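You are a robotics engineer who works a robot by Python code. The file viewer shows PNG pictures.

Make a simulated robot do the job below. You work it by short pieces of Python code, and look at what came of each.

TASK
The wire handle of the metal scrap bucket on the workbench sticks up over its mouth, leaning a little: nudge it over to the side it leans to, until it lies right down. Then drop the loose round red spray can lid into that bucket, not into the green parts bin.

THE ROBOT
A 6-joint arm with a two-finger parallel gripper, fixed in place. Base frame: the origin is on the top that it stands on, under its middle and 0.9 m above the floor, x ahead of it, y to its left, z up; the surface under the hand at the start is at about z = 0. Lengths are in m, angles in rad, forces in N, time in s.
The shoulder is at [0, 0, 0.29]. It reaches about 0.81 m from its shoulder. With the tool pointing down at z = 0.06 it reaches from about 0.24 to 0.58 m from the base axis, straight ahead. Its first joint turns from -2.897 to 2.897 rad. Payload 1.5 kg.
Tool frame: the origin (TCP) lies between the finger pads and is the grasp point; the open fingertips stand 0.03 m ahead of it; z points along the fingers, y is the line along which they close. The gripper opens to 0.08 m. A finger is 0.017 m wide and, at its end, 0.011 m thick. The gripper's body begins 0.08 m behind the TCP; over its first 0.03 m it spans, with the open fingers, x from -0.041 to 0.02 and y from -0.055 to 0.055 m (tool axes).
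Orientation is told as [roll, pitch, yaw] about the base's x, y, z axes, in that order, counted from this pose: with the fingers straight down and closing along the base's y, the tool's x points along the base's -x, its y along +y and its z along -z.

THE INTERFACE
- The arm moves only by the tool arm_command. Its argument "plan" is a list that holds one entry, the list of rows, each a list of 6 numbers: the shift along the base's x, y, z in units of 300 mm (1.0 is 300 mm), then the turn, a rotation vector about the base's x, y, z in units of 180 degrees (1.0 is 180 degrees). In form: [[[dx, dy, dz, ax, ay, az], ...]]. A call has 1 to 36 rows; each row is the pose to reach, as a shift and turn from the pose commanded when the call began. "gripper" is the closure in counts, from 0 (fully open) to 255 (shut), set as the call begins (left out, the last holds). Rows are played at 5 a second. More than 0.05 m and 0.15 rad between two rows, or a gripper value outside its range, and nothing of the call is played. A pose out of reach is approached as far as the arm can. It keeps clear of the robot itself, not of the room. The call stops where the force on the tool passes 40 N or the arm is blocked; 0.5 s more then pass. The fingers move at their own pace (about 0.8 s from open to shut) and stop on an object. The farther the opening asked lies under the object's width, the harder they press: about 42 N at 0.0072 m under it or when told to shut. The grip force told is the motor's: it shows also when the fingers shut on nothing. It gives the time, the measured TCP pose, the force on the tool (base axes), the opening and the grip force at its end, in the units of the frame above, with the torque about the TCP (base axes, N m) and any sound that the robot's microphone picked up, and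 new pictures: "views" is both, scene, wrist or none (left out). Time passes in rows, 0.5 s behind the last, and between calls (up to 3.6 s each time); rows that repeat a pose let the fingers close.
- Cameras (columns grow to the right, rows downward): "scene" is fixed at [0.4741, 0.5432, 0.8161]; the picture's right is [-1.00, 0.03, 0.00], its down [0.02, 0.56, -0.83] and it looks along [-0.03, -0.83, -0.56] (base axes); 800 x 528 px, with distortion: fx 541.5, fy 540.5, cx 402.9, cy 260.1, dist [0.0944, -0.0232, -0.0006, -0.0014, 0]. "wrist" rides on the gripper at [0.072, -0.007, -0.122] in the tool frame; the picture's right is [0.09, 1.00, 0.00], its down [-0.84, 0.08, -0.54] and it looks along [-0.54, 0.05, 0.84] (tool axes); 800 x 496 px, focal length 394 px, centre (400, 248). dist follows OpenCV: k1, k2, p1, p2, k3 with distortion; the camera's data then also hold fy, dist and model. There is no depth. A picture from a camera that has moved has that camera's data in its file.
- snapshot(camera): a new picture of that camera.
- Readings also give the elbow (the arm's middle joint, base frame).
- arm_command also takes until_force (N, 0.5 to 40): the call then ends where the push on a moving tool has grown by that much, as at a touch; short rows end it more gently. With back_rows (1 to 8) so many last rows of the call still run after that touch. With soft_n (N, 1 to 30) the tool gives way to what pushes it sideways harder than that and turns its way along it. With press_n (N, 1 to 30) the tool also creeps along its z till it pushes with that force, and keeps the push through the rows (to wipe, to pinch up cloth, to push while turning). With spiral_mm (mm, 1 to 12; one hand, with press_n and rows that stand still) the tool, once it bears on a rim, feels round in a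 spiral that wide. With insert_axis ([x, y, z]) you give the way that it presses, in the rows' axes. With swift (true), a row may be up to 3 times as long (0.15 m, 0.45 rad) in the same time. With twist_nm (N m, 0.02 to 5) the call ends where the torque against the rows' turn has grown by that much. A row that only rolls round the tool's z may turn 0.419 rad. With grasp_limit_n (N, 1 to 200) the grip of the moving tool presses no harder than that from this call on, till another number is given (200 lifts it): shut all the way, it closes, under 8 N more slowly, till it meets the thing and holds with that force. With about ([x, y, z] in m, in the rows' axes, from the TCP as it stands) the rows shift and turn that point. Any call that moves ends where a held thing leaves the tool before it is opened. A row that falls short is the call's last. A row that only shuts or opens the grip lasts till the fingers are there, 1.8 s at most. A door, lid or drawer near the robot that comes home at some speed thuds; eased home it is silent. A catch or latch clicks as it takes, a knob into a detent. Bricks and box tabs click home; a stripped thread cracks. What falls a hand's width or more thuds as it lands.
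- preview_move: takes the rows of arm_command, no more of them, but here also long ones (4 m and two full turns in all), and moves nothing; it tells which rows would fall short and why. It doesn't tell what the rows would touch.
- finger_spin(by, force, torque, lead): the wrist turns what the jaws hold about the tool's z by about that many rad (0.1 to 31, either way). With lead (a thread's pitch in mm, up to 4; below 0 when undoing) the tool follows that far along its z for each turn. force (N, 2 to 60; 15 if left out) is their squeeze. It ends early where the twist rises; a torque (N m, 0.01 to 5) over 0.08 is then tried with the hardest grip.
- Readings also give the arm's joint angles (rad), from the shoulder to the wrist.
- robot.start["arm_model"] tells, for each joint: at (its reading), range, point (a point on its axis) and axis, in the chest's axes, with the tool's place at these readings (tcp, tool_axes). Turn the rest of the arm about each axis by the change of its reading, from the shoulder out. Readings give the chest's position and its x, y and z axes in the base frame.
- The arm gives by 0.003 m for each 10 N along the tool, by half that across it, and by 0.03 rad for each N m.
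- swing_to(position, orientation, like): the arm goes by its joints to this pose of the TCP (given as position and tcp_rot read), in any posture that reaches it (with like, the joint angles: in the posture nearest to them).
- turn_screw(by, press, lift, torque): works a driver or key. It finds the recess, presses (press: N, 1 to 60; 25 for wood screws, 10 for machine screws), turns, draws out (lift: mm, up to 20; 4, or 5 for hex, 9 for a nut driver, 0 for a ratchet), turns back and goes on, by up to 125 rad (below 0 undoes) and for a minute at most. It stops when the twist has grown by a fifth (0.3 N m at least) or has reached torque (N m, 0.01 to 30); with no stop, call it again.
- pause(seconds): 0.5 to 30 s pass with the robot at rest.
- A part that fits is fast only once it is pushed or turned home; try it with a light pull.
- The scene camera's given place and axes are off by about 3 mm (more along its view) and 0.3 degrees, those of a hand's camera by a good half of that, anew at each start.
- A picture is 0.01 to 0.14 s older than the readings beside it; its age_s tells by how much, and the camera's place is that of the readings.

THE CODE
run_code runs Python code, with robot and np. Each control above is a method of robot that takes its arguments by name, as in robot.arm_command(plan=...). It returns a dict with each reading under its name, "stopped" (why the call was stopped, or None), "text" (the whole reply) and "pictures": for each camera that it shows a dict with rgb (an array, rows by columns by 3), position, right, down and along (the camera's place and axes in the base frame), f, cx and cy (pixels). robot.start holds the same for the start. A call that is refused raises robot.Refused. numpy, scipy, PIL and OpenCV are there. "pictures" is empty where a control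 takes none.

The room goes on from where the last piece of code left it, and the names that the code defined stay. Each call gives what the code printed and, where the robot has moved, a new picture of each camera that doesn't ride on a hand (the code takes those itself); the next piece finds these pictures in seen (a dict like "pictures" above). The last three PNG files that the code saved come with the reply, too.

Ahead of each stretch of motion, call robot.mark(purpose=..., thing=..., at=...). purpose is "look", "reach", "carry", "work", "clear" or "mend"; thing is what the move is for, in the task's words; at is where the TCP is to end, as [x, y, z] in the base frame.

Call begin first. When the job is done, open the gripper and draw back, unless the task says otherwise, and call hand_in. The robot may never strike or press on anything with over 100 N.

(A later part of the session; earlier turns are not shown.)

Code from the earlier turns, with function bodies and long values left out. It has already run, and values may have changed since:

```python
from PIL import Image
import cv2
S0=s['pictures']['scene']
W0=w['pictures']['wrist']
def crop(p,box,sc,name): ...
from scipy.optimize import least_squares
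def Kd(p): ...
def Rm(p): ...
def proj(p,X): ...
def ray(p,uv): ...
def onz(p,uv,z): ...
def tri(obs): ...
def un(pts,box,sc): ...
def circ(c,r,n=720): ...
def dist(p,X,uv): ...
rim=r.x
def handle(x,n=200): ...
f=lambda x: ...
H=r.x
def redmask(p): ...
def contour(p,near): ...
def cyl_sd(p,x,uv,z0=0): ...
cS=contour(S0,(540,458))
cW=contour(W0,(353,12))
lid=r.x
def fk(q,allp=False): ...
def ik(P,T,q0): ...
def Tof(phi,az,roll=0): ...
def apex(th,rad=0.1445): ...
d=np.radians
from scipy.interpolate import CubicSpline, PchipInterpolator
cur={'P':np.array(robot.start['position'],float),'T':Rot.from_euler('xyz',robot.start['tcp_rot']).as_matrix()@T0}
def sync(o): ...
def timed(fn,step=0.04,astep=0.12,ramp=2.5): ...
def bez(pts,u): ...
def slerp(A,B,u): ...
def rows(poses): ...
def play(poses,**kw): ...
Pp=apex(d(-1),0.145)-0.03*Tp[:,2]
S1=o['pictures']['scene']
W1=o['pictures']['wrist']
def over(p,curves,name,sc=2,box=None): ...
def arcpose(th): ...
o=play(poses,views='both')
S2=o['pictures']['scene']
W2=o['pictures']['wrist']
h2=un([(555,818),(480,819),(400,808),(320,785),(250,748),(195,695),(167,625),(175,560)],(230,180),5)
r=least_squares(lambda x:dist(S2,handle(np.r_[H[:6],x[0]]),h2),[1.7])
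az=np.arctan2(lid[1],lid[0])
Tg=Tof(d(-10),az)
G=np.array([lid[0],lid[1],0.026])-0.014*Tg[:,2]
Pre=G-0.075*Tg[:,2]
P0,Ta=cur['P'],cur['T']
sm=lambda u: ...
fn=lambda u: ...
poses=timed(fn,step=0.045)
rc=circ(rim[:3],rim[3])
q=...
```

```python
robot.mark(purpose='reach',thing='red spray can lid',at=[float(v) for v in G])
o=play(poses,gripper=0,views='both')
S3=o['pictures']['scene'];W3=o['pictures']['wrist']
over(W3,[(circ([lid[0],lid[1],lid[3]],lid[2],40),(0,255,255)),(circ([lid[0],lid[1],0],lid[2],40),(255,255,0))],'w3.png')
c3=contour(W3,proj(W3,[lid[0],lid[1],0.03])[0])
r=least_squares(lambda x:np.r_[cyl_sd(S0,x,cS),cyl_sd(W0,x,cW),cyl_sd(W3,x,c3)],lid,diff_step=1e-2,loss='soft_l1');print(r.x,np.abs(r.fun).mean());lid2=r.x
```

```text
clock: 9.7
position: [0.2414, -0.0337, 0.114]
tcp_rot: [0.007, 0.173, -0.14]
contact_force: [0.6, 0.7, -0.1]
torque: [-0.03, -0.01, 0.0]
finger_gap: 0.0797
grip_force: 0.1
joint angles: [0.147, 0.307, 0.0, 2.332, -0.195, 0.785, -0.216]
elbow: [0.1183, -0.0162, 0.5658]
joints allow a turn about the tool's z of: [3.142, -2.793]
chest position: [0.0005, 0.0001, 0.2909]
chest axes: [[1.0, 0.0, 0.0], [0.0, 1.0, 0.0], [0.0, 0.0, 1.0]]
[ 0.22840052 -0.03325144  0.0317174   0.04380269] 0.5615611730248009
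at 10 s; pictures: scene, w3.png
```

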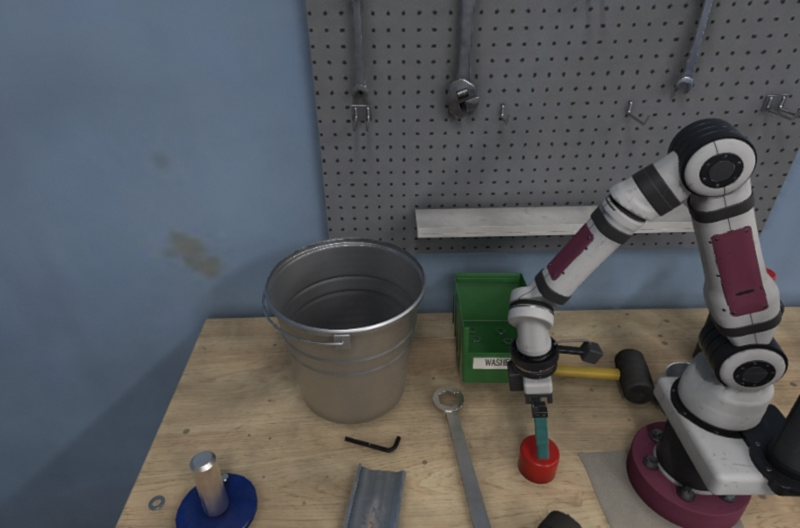

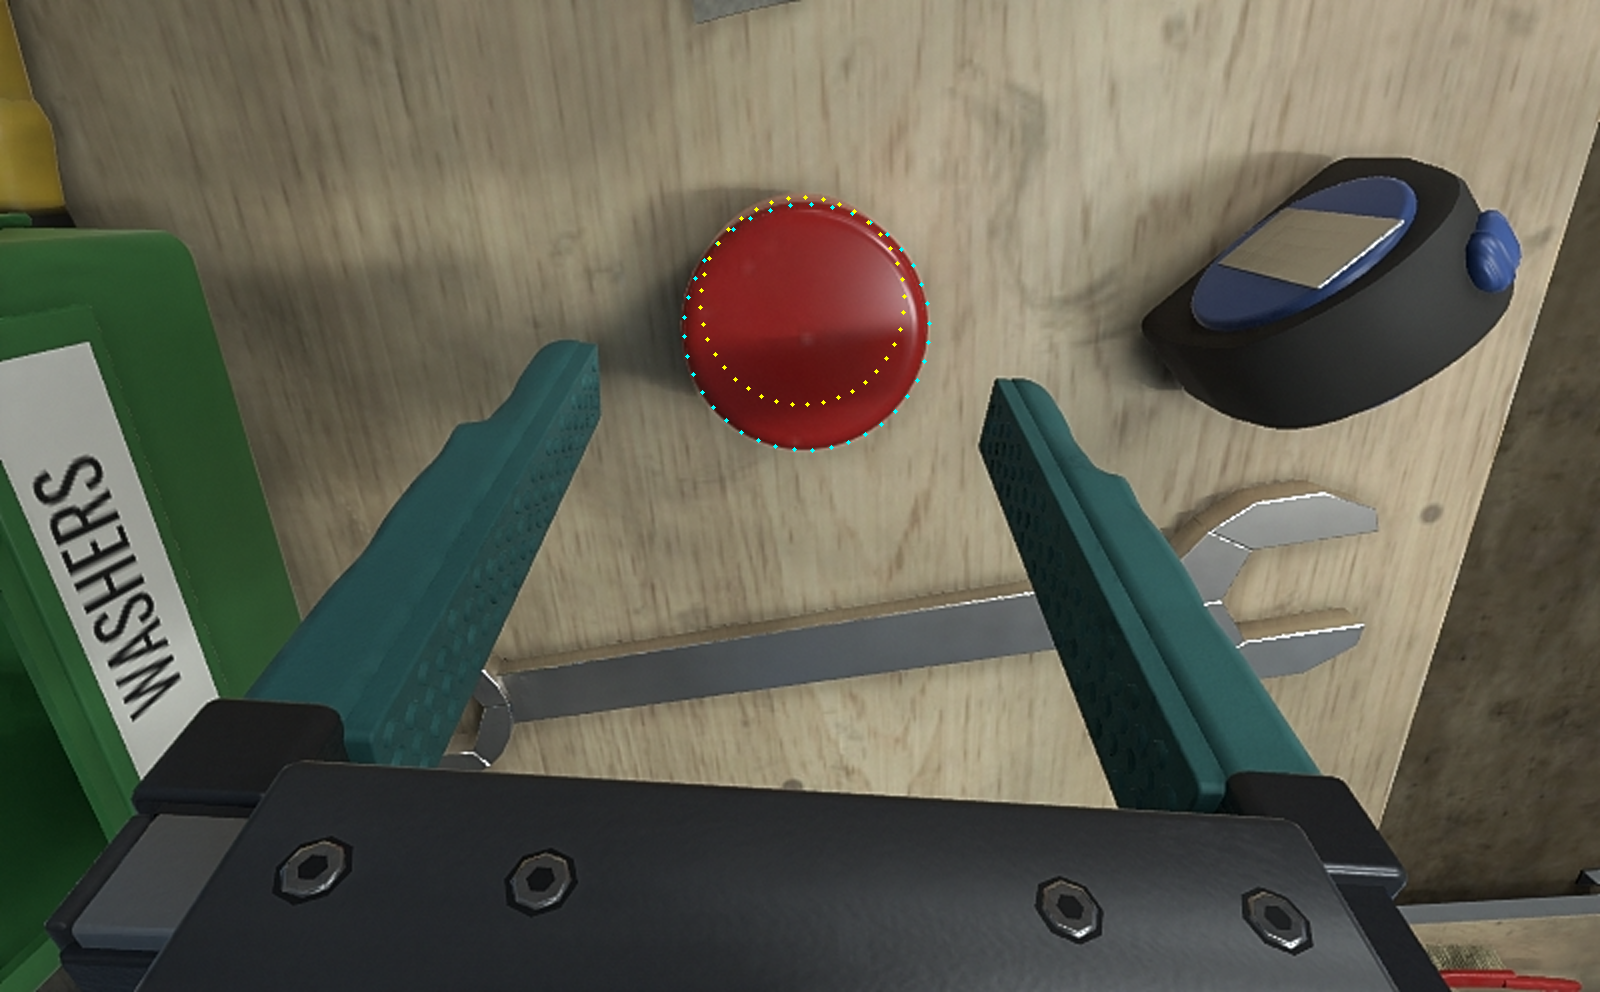

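```python
G=np.array([lid2[0]+0.001,lid2[1],0.026])-0.014*Tg[:,2]
P0=cur['P']
robot.mark(purpose='reach',thing='red spray can lid',at=[float(v) for v in G])
o=play(timed(lambda u:(P0+(G-P0)*u,Tg),step=0.025,ramp=2))
if not o['stopped']:
    o=play([(G,Tg)],gripper=255,grasp_limit_n=15,views='both')
    Image.fromarray(o['pictures']['wrist']['rgb']).save('w4.png')
# plan the carry (no motion)
az2=np.arctan2(rim[1],rim[0]); Td=Tof(d(14),az2)
D=np.array([rim[0],rim[1],0.175])-0.017*Td[:,2]
fn=lambda u:(bez([G,G+[0.01,0,0.20],[0.30,-0.07,0.40],[0.50,-0.21,0.47],D-0.16*Td[:,2],D],u),slerp(Tg,Tof(d(22),az2),np.clip((u-0.03)/0.65,0,1)) if u<0.68 else slerp(Tof(d(22),az2),Td,(u-0.68)/0.32))
carry=timed(fn,step=0.042,ramp=3)
q=np.array(o['joint angles'])
for P,T in carry:
    q,e=ik(P,T,q);L=(circ([lid2[0],lid2[1],0],0.032,24)-G)@Tg@T.T+P
    cl=min(np.linalg.norm(rc-t,axis=1).min() for t in L)
    print(P.round(3),q.round(2),round(e,4),'lid',round(cl,3),'cam',round(np.linalg.norm(rc-(P+T@[.085,0,-.12]),axis=1).min(),3))
print(robot.preview_move(plan=[rows(carry)])['text'])
```

```text
clock: 11.1
position: [0.2293, -0.0327, 0.0381]
tcp_rot: [0.004, 0.173, -0.14]
contact_force: [-0.2, -0.4, -0.6]
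torque: [0.02, 0.01, 0.01]
finger_gap: 0.0797
grip_force: 0.0
joint angles: [0.145, 0.557, 0.0, 2.381, -0.096, 0.436, -0.129]
elbow: [0.1806, -0.027, 0.5274]
joints allow a turn about the tool's z of: [3.142, -2.793]
chest position: [0.0005, 0.0001, 0.2909]
chest axes: [[1.0, 0.0, 0.0], [0.0, 1.0, 0.0], [0.0, 0.0, 1.0]]
clock: 12.9
position: [0.2294, -0.0326, 0.038]
tcp_rot: [0.004, 0.171, -0.14]
contact_force: [-0.5, -0.1, -0.1]
mean force: [0.03, 0.04, 0.1]
torque: [0.03, 0.03, 0.01]
finger_gap: 0.0648
grip_force: 12.0
joint angles: [0.145, 0.557, 0.0, 2.381, -0.096, 0.435, -0.127]
elbow: [0.1837, -0.0275, 0.5301]
joints allow a turn about the tool's z of: [3.142, -2.793]
chest position: [0.0005, 0.0001, 0.2909]
chest axes: [[1.0, 0.0, 0.0], [0.0, 1.0, 0.0], [0.0, 0.0, 1.0]]
[ 0.232 -0.034  0.047] [ 0.14  0.54  0.    2.37 -0.12  0.47 -0.12] 0.0 lid 0.325 cam 0.306
[ 0.234 -0.034  0.067] [ 0.14  0.46  0.    2.37 -0.14  0.56 -0.14] 0.0 lid 0.309 cam 0.3
[ 0.237 -0.035  0.102] [ 0.15  0.33 -0.    2.37 -0.18  0.68 -0.16] 0.0 lid 0.28 cam 0.296
[ 0.244 -0.038  0.142] [ 0.15  0.19 -0.    2.35 -0.22  0.83 -0.19] 0.0 lid 0.246 cam 0.293
[ 0.253 -0.044  0.182] [ 0.16  0.09  0.    2.29 -0.27  0.98 -0.22] 0.0 lid 0.213 cam 0.292
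[ 0.266 -0.052  0.221] [ 0.18  0.02  0.    2.2  -0.32  1.12 -0.26] 0.0 lid 0.18 cam 0.291
[ 0.282 -0.062  0.257] [ 0.2  -0.02  0.    2.09 -0.36  1.24 -0.31] 0.0 lid 0.148 cam 0.29
[ 0.302 -0.075  0.291] [ 0.23 -0.01  0.    1.96 -0.4   1.34 -0.35] 0.0 lid 0.12 cam 0.288
[ 0.326 -0.09   0.322] [ 0.26  0.02  0.    1.82 -0.43  1.42 -0.38] 0.0 lid 0.097 cam 0.284
[ 0.353 -0.109  0.347] [ 0.29  0.07  0.    1.67 -0.45  1.47 -0.41] 0.0 lid 0.084 cam 0.278
[ 0.383 -0.129  0.367] [ 0.32  0.15  0.    1.52 -0.45  1.5  -0.43] 0.0 lid 0.084 cam 0.268
[ 0.416 -0.151  0.378] [ 0.34  0.24  0.    1.37 -0.45  1.49 -0.42] 0.0 lid 0.078 cam 0.252
[ 0.45  -0.174  0.376] [ 0.37  0.33  0.    1.26 -0.42  1.43 -0.39] 0.0 lid 0.069 cam 0.227
[ 0.481 -0.195  0.358] [ 0.38  0.44  0.    1.16 -0.4   1.37 -0.37] 0.0 lid 0.07 cam 0.195
[ 0.504 -0.21   0.328] [ 0.39  0.58  0.    1.04 -0.4   1.4  -0.39] 0.0 lid 0.077 cam 0.161
[ 0.52  -0.22   0.291] [ 0.4   0.69  0.    0.97 -0.39  1.38 -0.39] 0.0 lid 0.093 cam 0.125
[ 0.531 -0.226  0.252] [ 0.4   0.79  0.    0.94 -0.38  1.34 -0.38] 0.0 lid 0.112 cam 0.088
[ 0.539 -0.23   0.218] [ 0.4   0.86  0.    0.91 -0.36  1.3  -0.37] 0.0 lid 0.121 cam 0.058
[ 0.544 -0.232  0.198] [ 0.4   0.91  0.    0.89 -0.36  1.29 -0.36] 0.0 lid 0.13 cam 0.042
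[ 0.545 -0.232  0.191] [ 0.4   0.93 -0.    0.88 -0.36  1.28 -0.36] 0.0 lid 0.133 cam 0.038
every row is in reach
at 13 s; pictures: scene, w4.png
```

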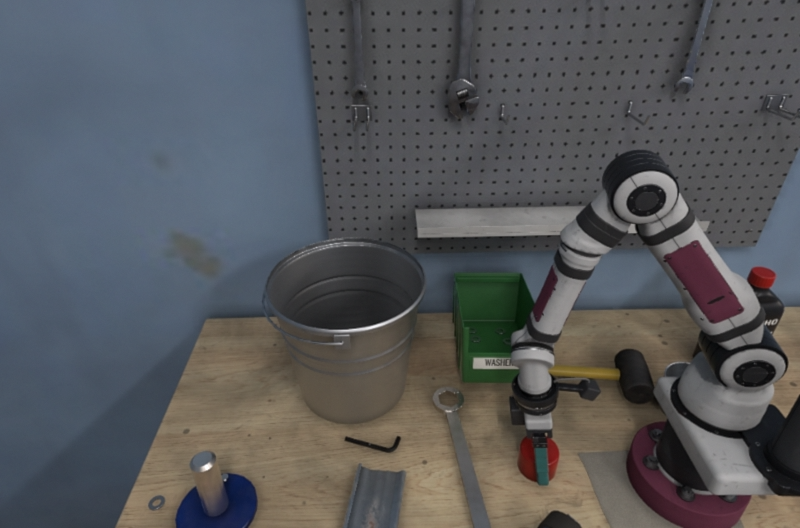

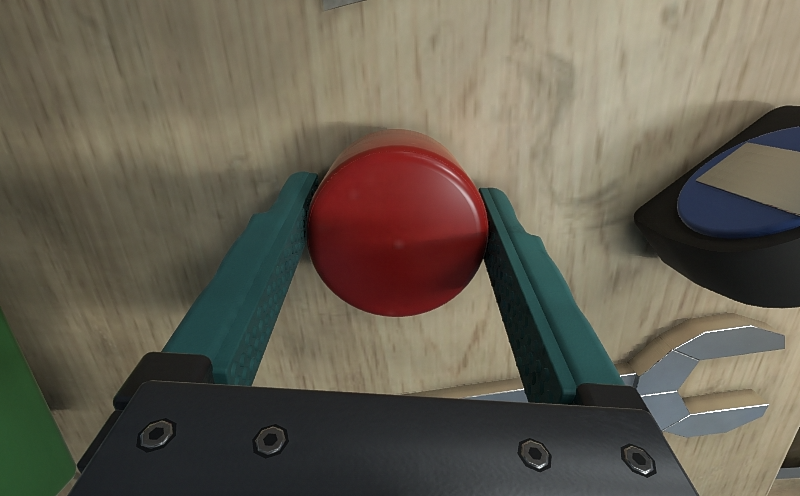

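```python
Td=Tof(d(11),az2); er=np.array([np.cos(az2),np.sin(az2),0])
D=0.587*er+[0,0,0.215]
def fn(u):
    phi=PchipInterpolator([0,0.05,0.68,1],[-10,-9.5,21,11])(u); a=az+(az2-az)*sm(u/0.75)
    return bez([G,G+[0.01,0,0.20],[0.30,-0.07,0.39],[0.50,-0.21,0.44],D-0.13*Td[:,2],D],u),Tof(d(float(phi)),a)
carry=timed(fn,step=0.042,ramp=3)
q=np.array(o['joint angles']);ok=True
for P,T in carry:
    q,e=ik(P,T,q);L=(circ([lid2[0],lid2[1],0],0.033,24)-G)@Tg@T.T+P
    cl=min(np.linalg.norm(rc-t,axis=1).min() for t in L);cc=np.linalg.norm(rc-(P+T@[.085,0,-.12]),axis=1).min()
    ok&=(cl>0.04)&(cc>0.055)&(e<1e-3)
t=robot.preview_move(plan=[rows(carry)])['text'];print(ok,cc,t)
if ok and 'every row is in reach' in t:
    robot.mark(purpose='carry',thing='red spray can lid',at=[float(v) for v in D])
    o=play(carry,views='both')
    Image.fromarray(o['pictures']['wrist']['rgb']).save('w5.png')
```

```text
True 0.06426178128656596 every row is in reach
clock: 17.2
position: [0.5376, -0.2282, 0.2151]
tcp_rot: [0.002, -0.193, -0.402]
contact_force: [-0.7, 0.0, -0.2]
torque: [-0.03, 0.01, -0.03]
finger_gap: 0.0647
grip_force: 12.2
joint angles: [0.403, 0.935, 0.0, 0.771, -0.422, 1.473, -0.428]
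elbow: [0.2377, -0.1009, 0.4443]
joints allow a turn about the tool's z of: [3.316, -2.443]
chest position: [0.0005, 0.0001, 0.2909]
chest axes: [[1.0, 0.0, 0.0], [0.0, 1.0, 0.0], [0.0, 0.0, 1.0]]
at 17 s; pictures: scene, w5.png
```

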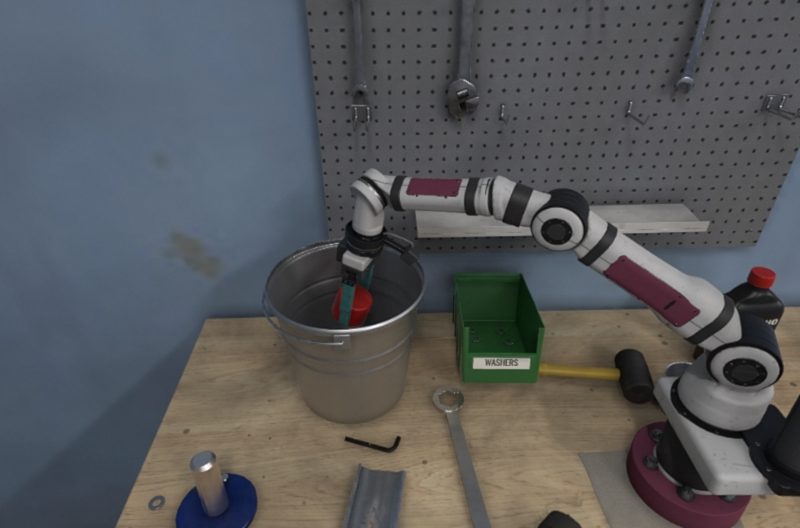

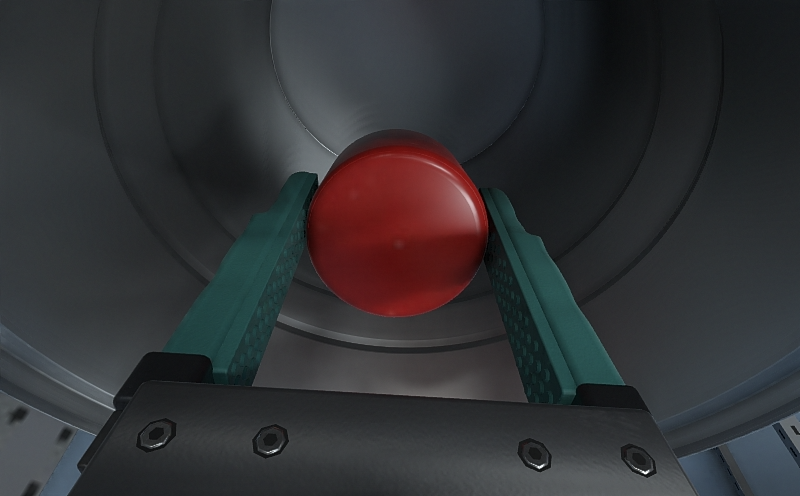

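```python
E=0.525*er+[0,0,0.40]
robot.mark(purpose='clear',thing='red spray can lid',at=[float(v) for v in E])
o=play([(D,Td)],gripper=0,views='wrist')
Image.fromarray(o['pictures']['wrist']['rgb']).save('w6.png')
```

```text
clock: 17.9
position: [0.5376, -0.2281, 0.2151]
tcp_rot: [0.002, -0.193, -0.402]
contact_force: [-0.3, 0.3, 0.5]
mean force: [-0.04, 0.16, -0.23]
torque: [0.03, 0.01, 0.0]
finger_gap: 0.0794
grip_force: 0.1
joint angles: [0.403, 0.935, 0.0, 0.771, -0.422, 1.471, -0.428]
elbow: [0.2354, -0.1022, 0.4457]
joints allow a turn about the tool's z of: [3.316, -2.443]
chest position: [0.0005, 0.0001, 0.2909]
chest axes: [[1.0, 0.0, 0.0], [0.0, 1.0, 0.0], [0.0, 0.0, 1.0]]
heard: thud
at 18 s; pictures: scene, w6.png
```

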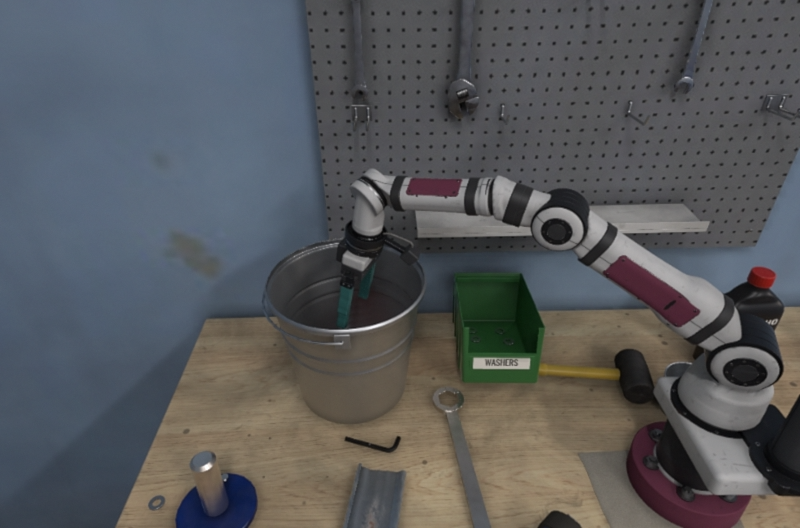

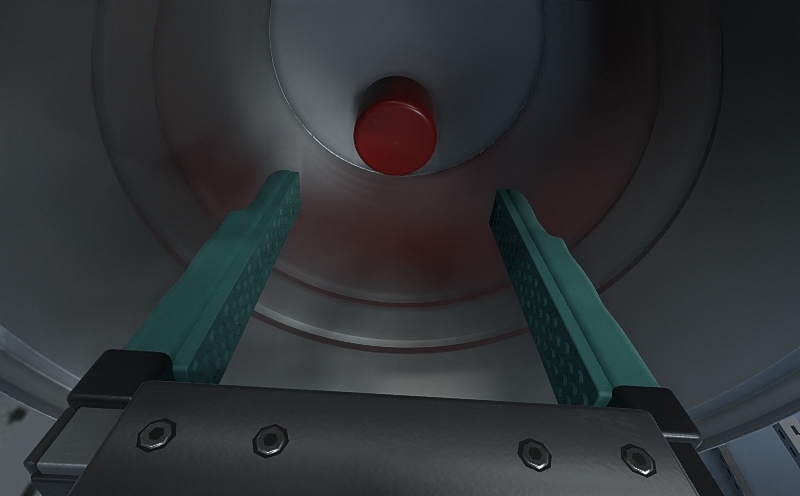

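```python
E=0.48*er+[0,0,0.41]
back=timed(lambda u:(bez([D,D-0.13*Td[:,2],E],u),Td),step=0.04,ramp=2)
t=robot.preview_move(plan=[rows(back)])['text'];print(t)
if 'every row is in reach' in t:
    robot.mark(purpose='clear',thing='red spray can lid',at=[float(v) for v in E])
    o=play(back,views='both')
    S7=o['pictures']['scene'];W7=o['pictures']['wrist']
    crop(W7,(0,0,800,496),2,'w7.png')
    over(S7,[(handle(np.r_[H[:6],d(95)],20),(255,0,0)),(circ(rim[:3],rim[3],40),(255,255,0))],'s7.png',5,(230,200,450,430))
```

```text
every row is in reach
clock: 19.9
position: [0.4426, -0.188, 0.4088]
tcp_rot: [0.001, -0.198, -0.402]
contact_force: [-0.3, 0.7, 1.2]
torque: [0.02, 0.01, 0.03]
finger_gap: 0.0794
grip_force: 0.1
joint angles: [0.405, 0.496, 0.0, 0.859, -0.627, 1.937, -0.634]
elbow: [0.1562, -0.0653, 0.5399]
joints allow a turn about the tool's z of: [3.665, -2.269]
chest position: [0.0005, 0.0001, 0.2909]
chest axes: [[1.0, 0.0, 0.0], [0.0, 1.0, 0.0], [0.0, 0.0, 1.0]]
at 20 s; pictures: scene, w7.png, s7.png
```

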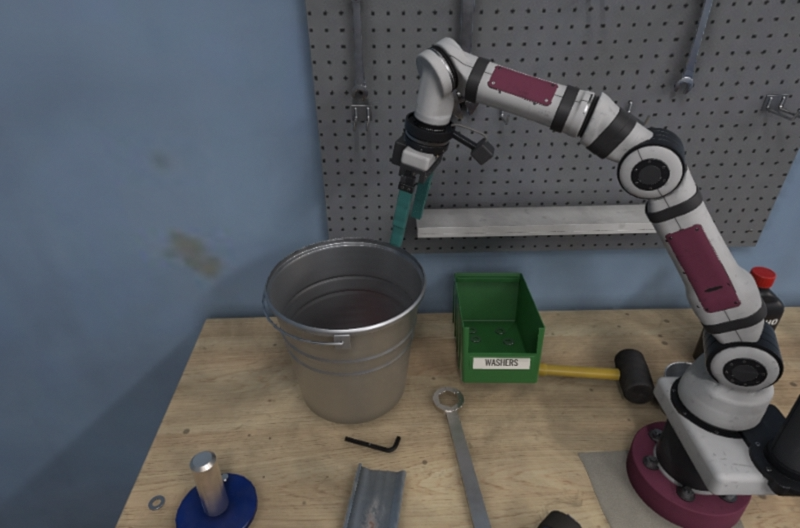

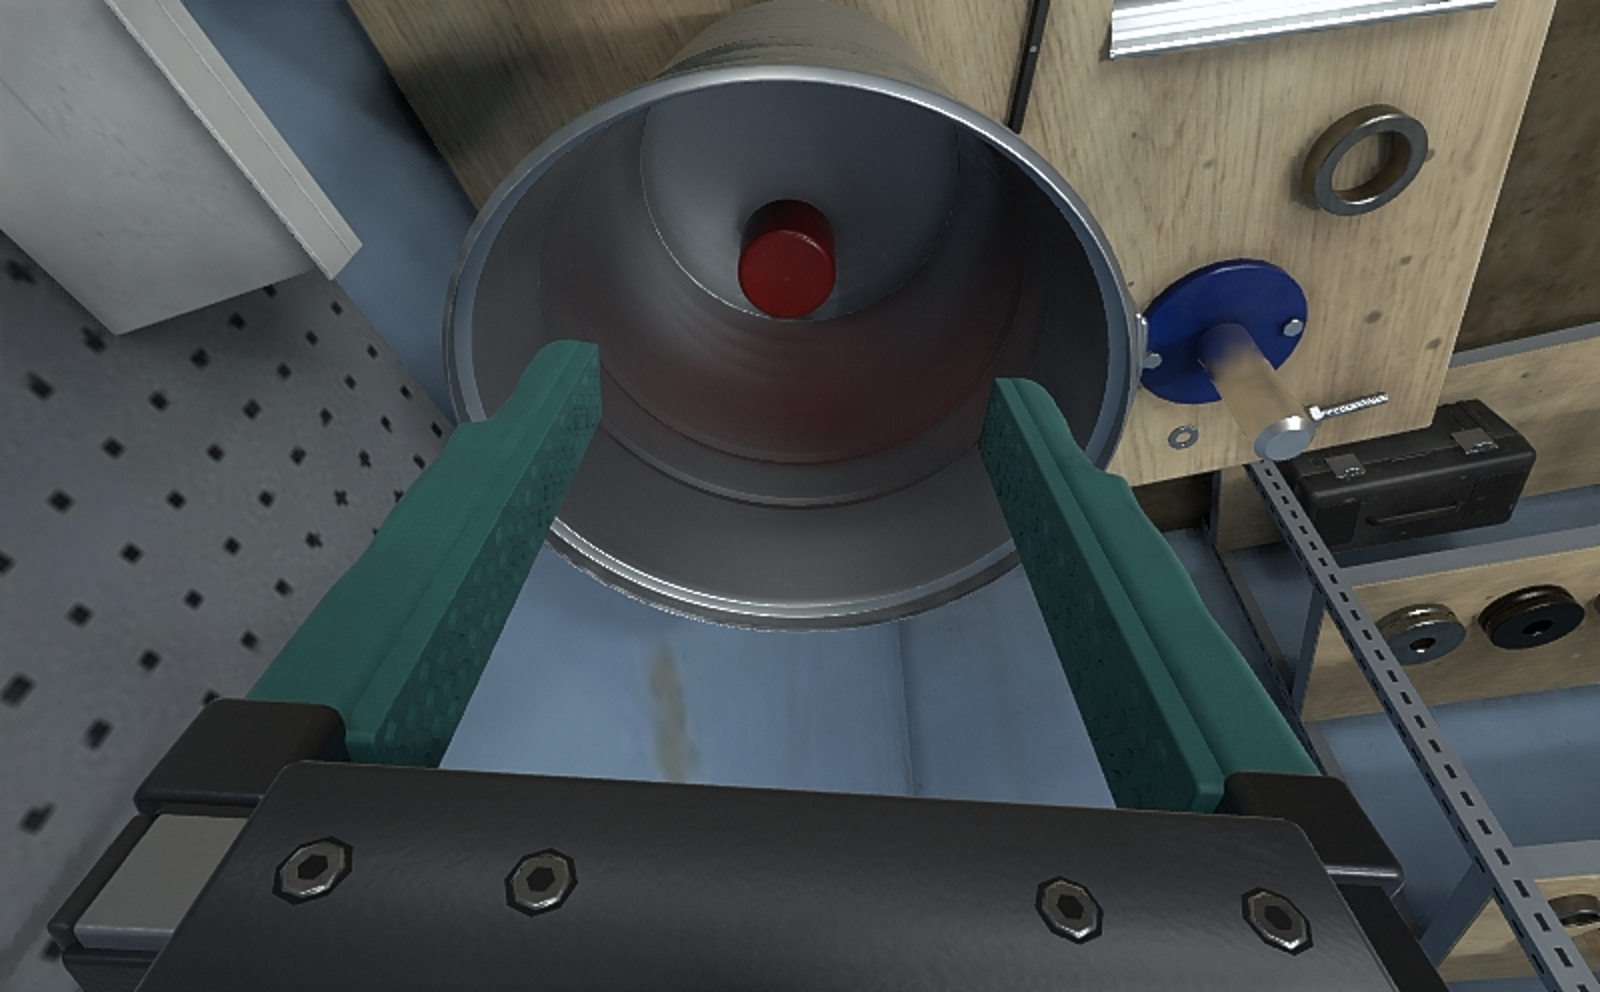

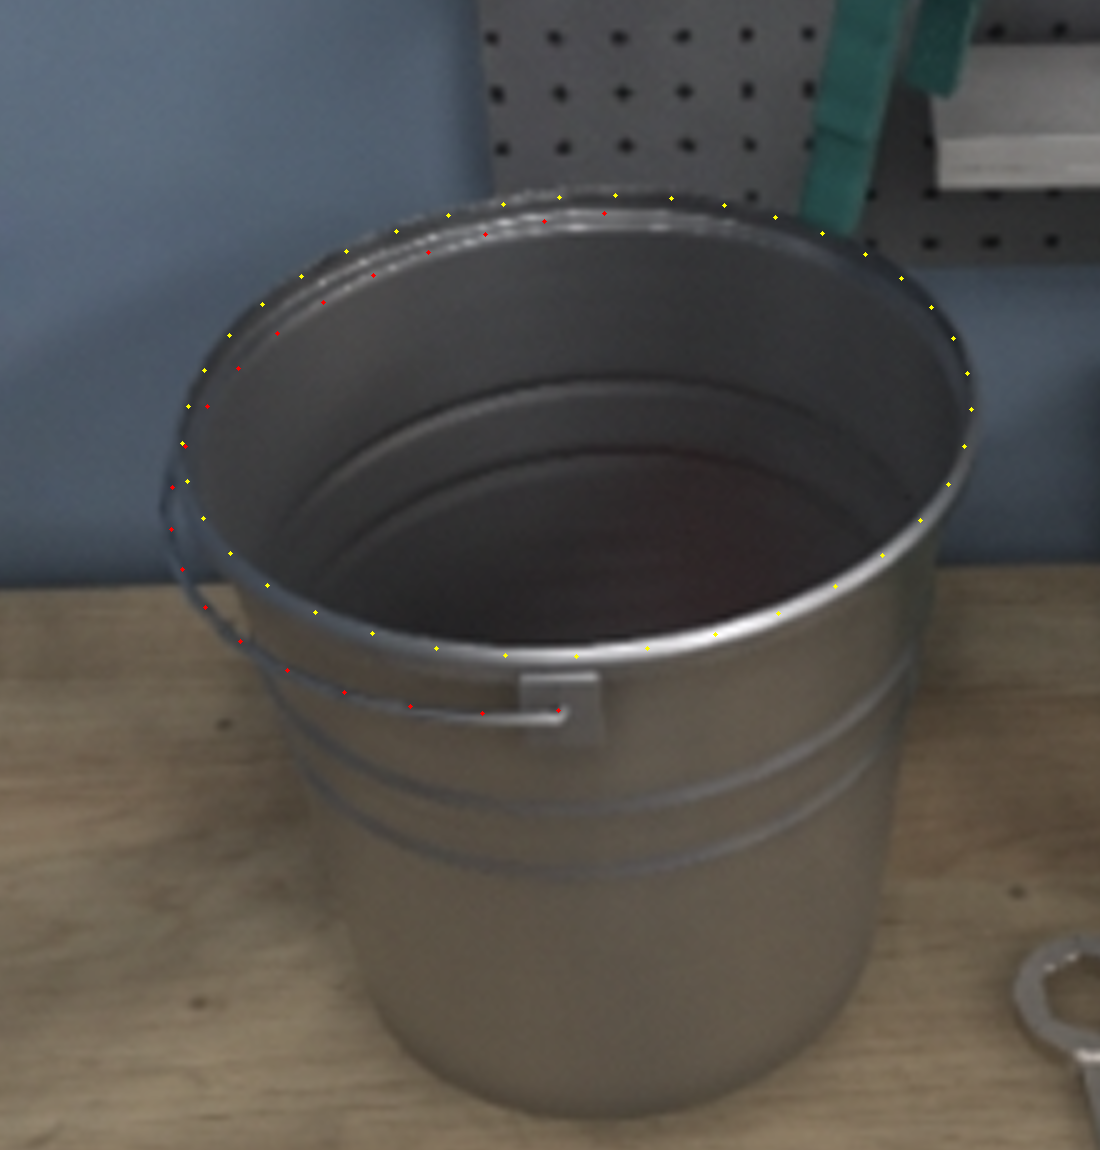

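Request:
hand_in()

```text
Handed in.
```

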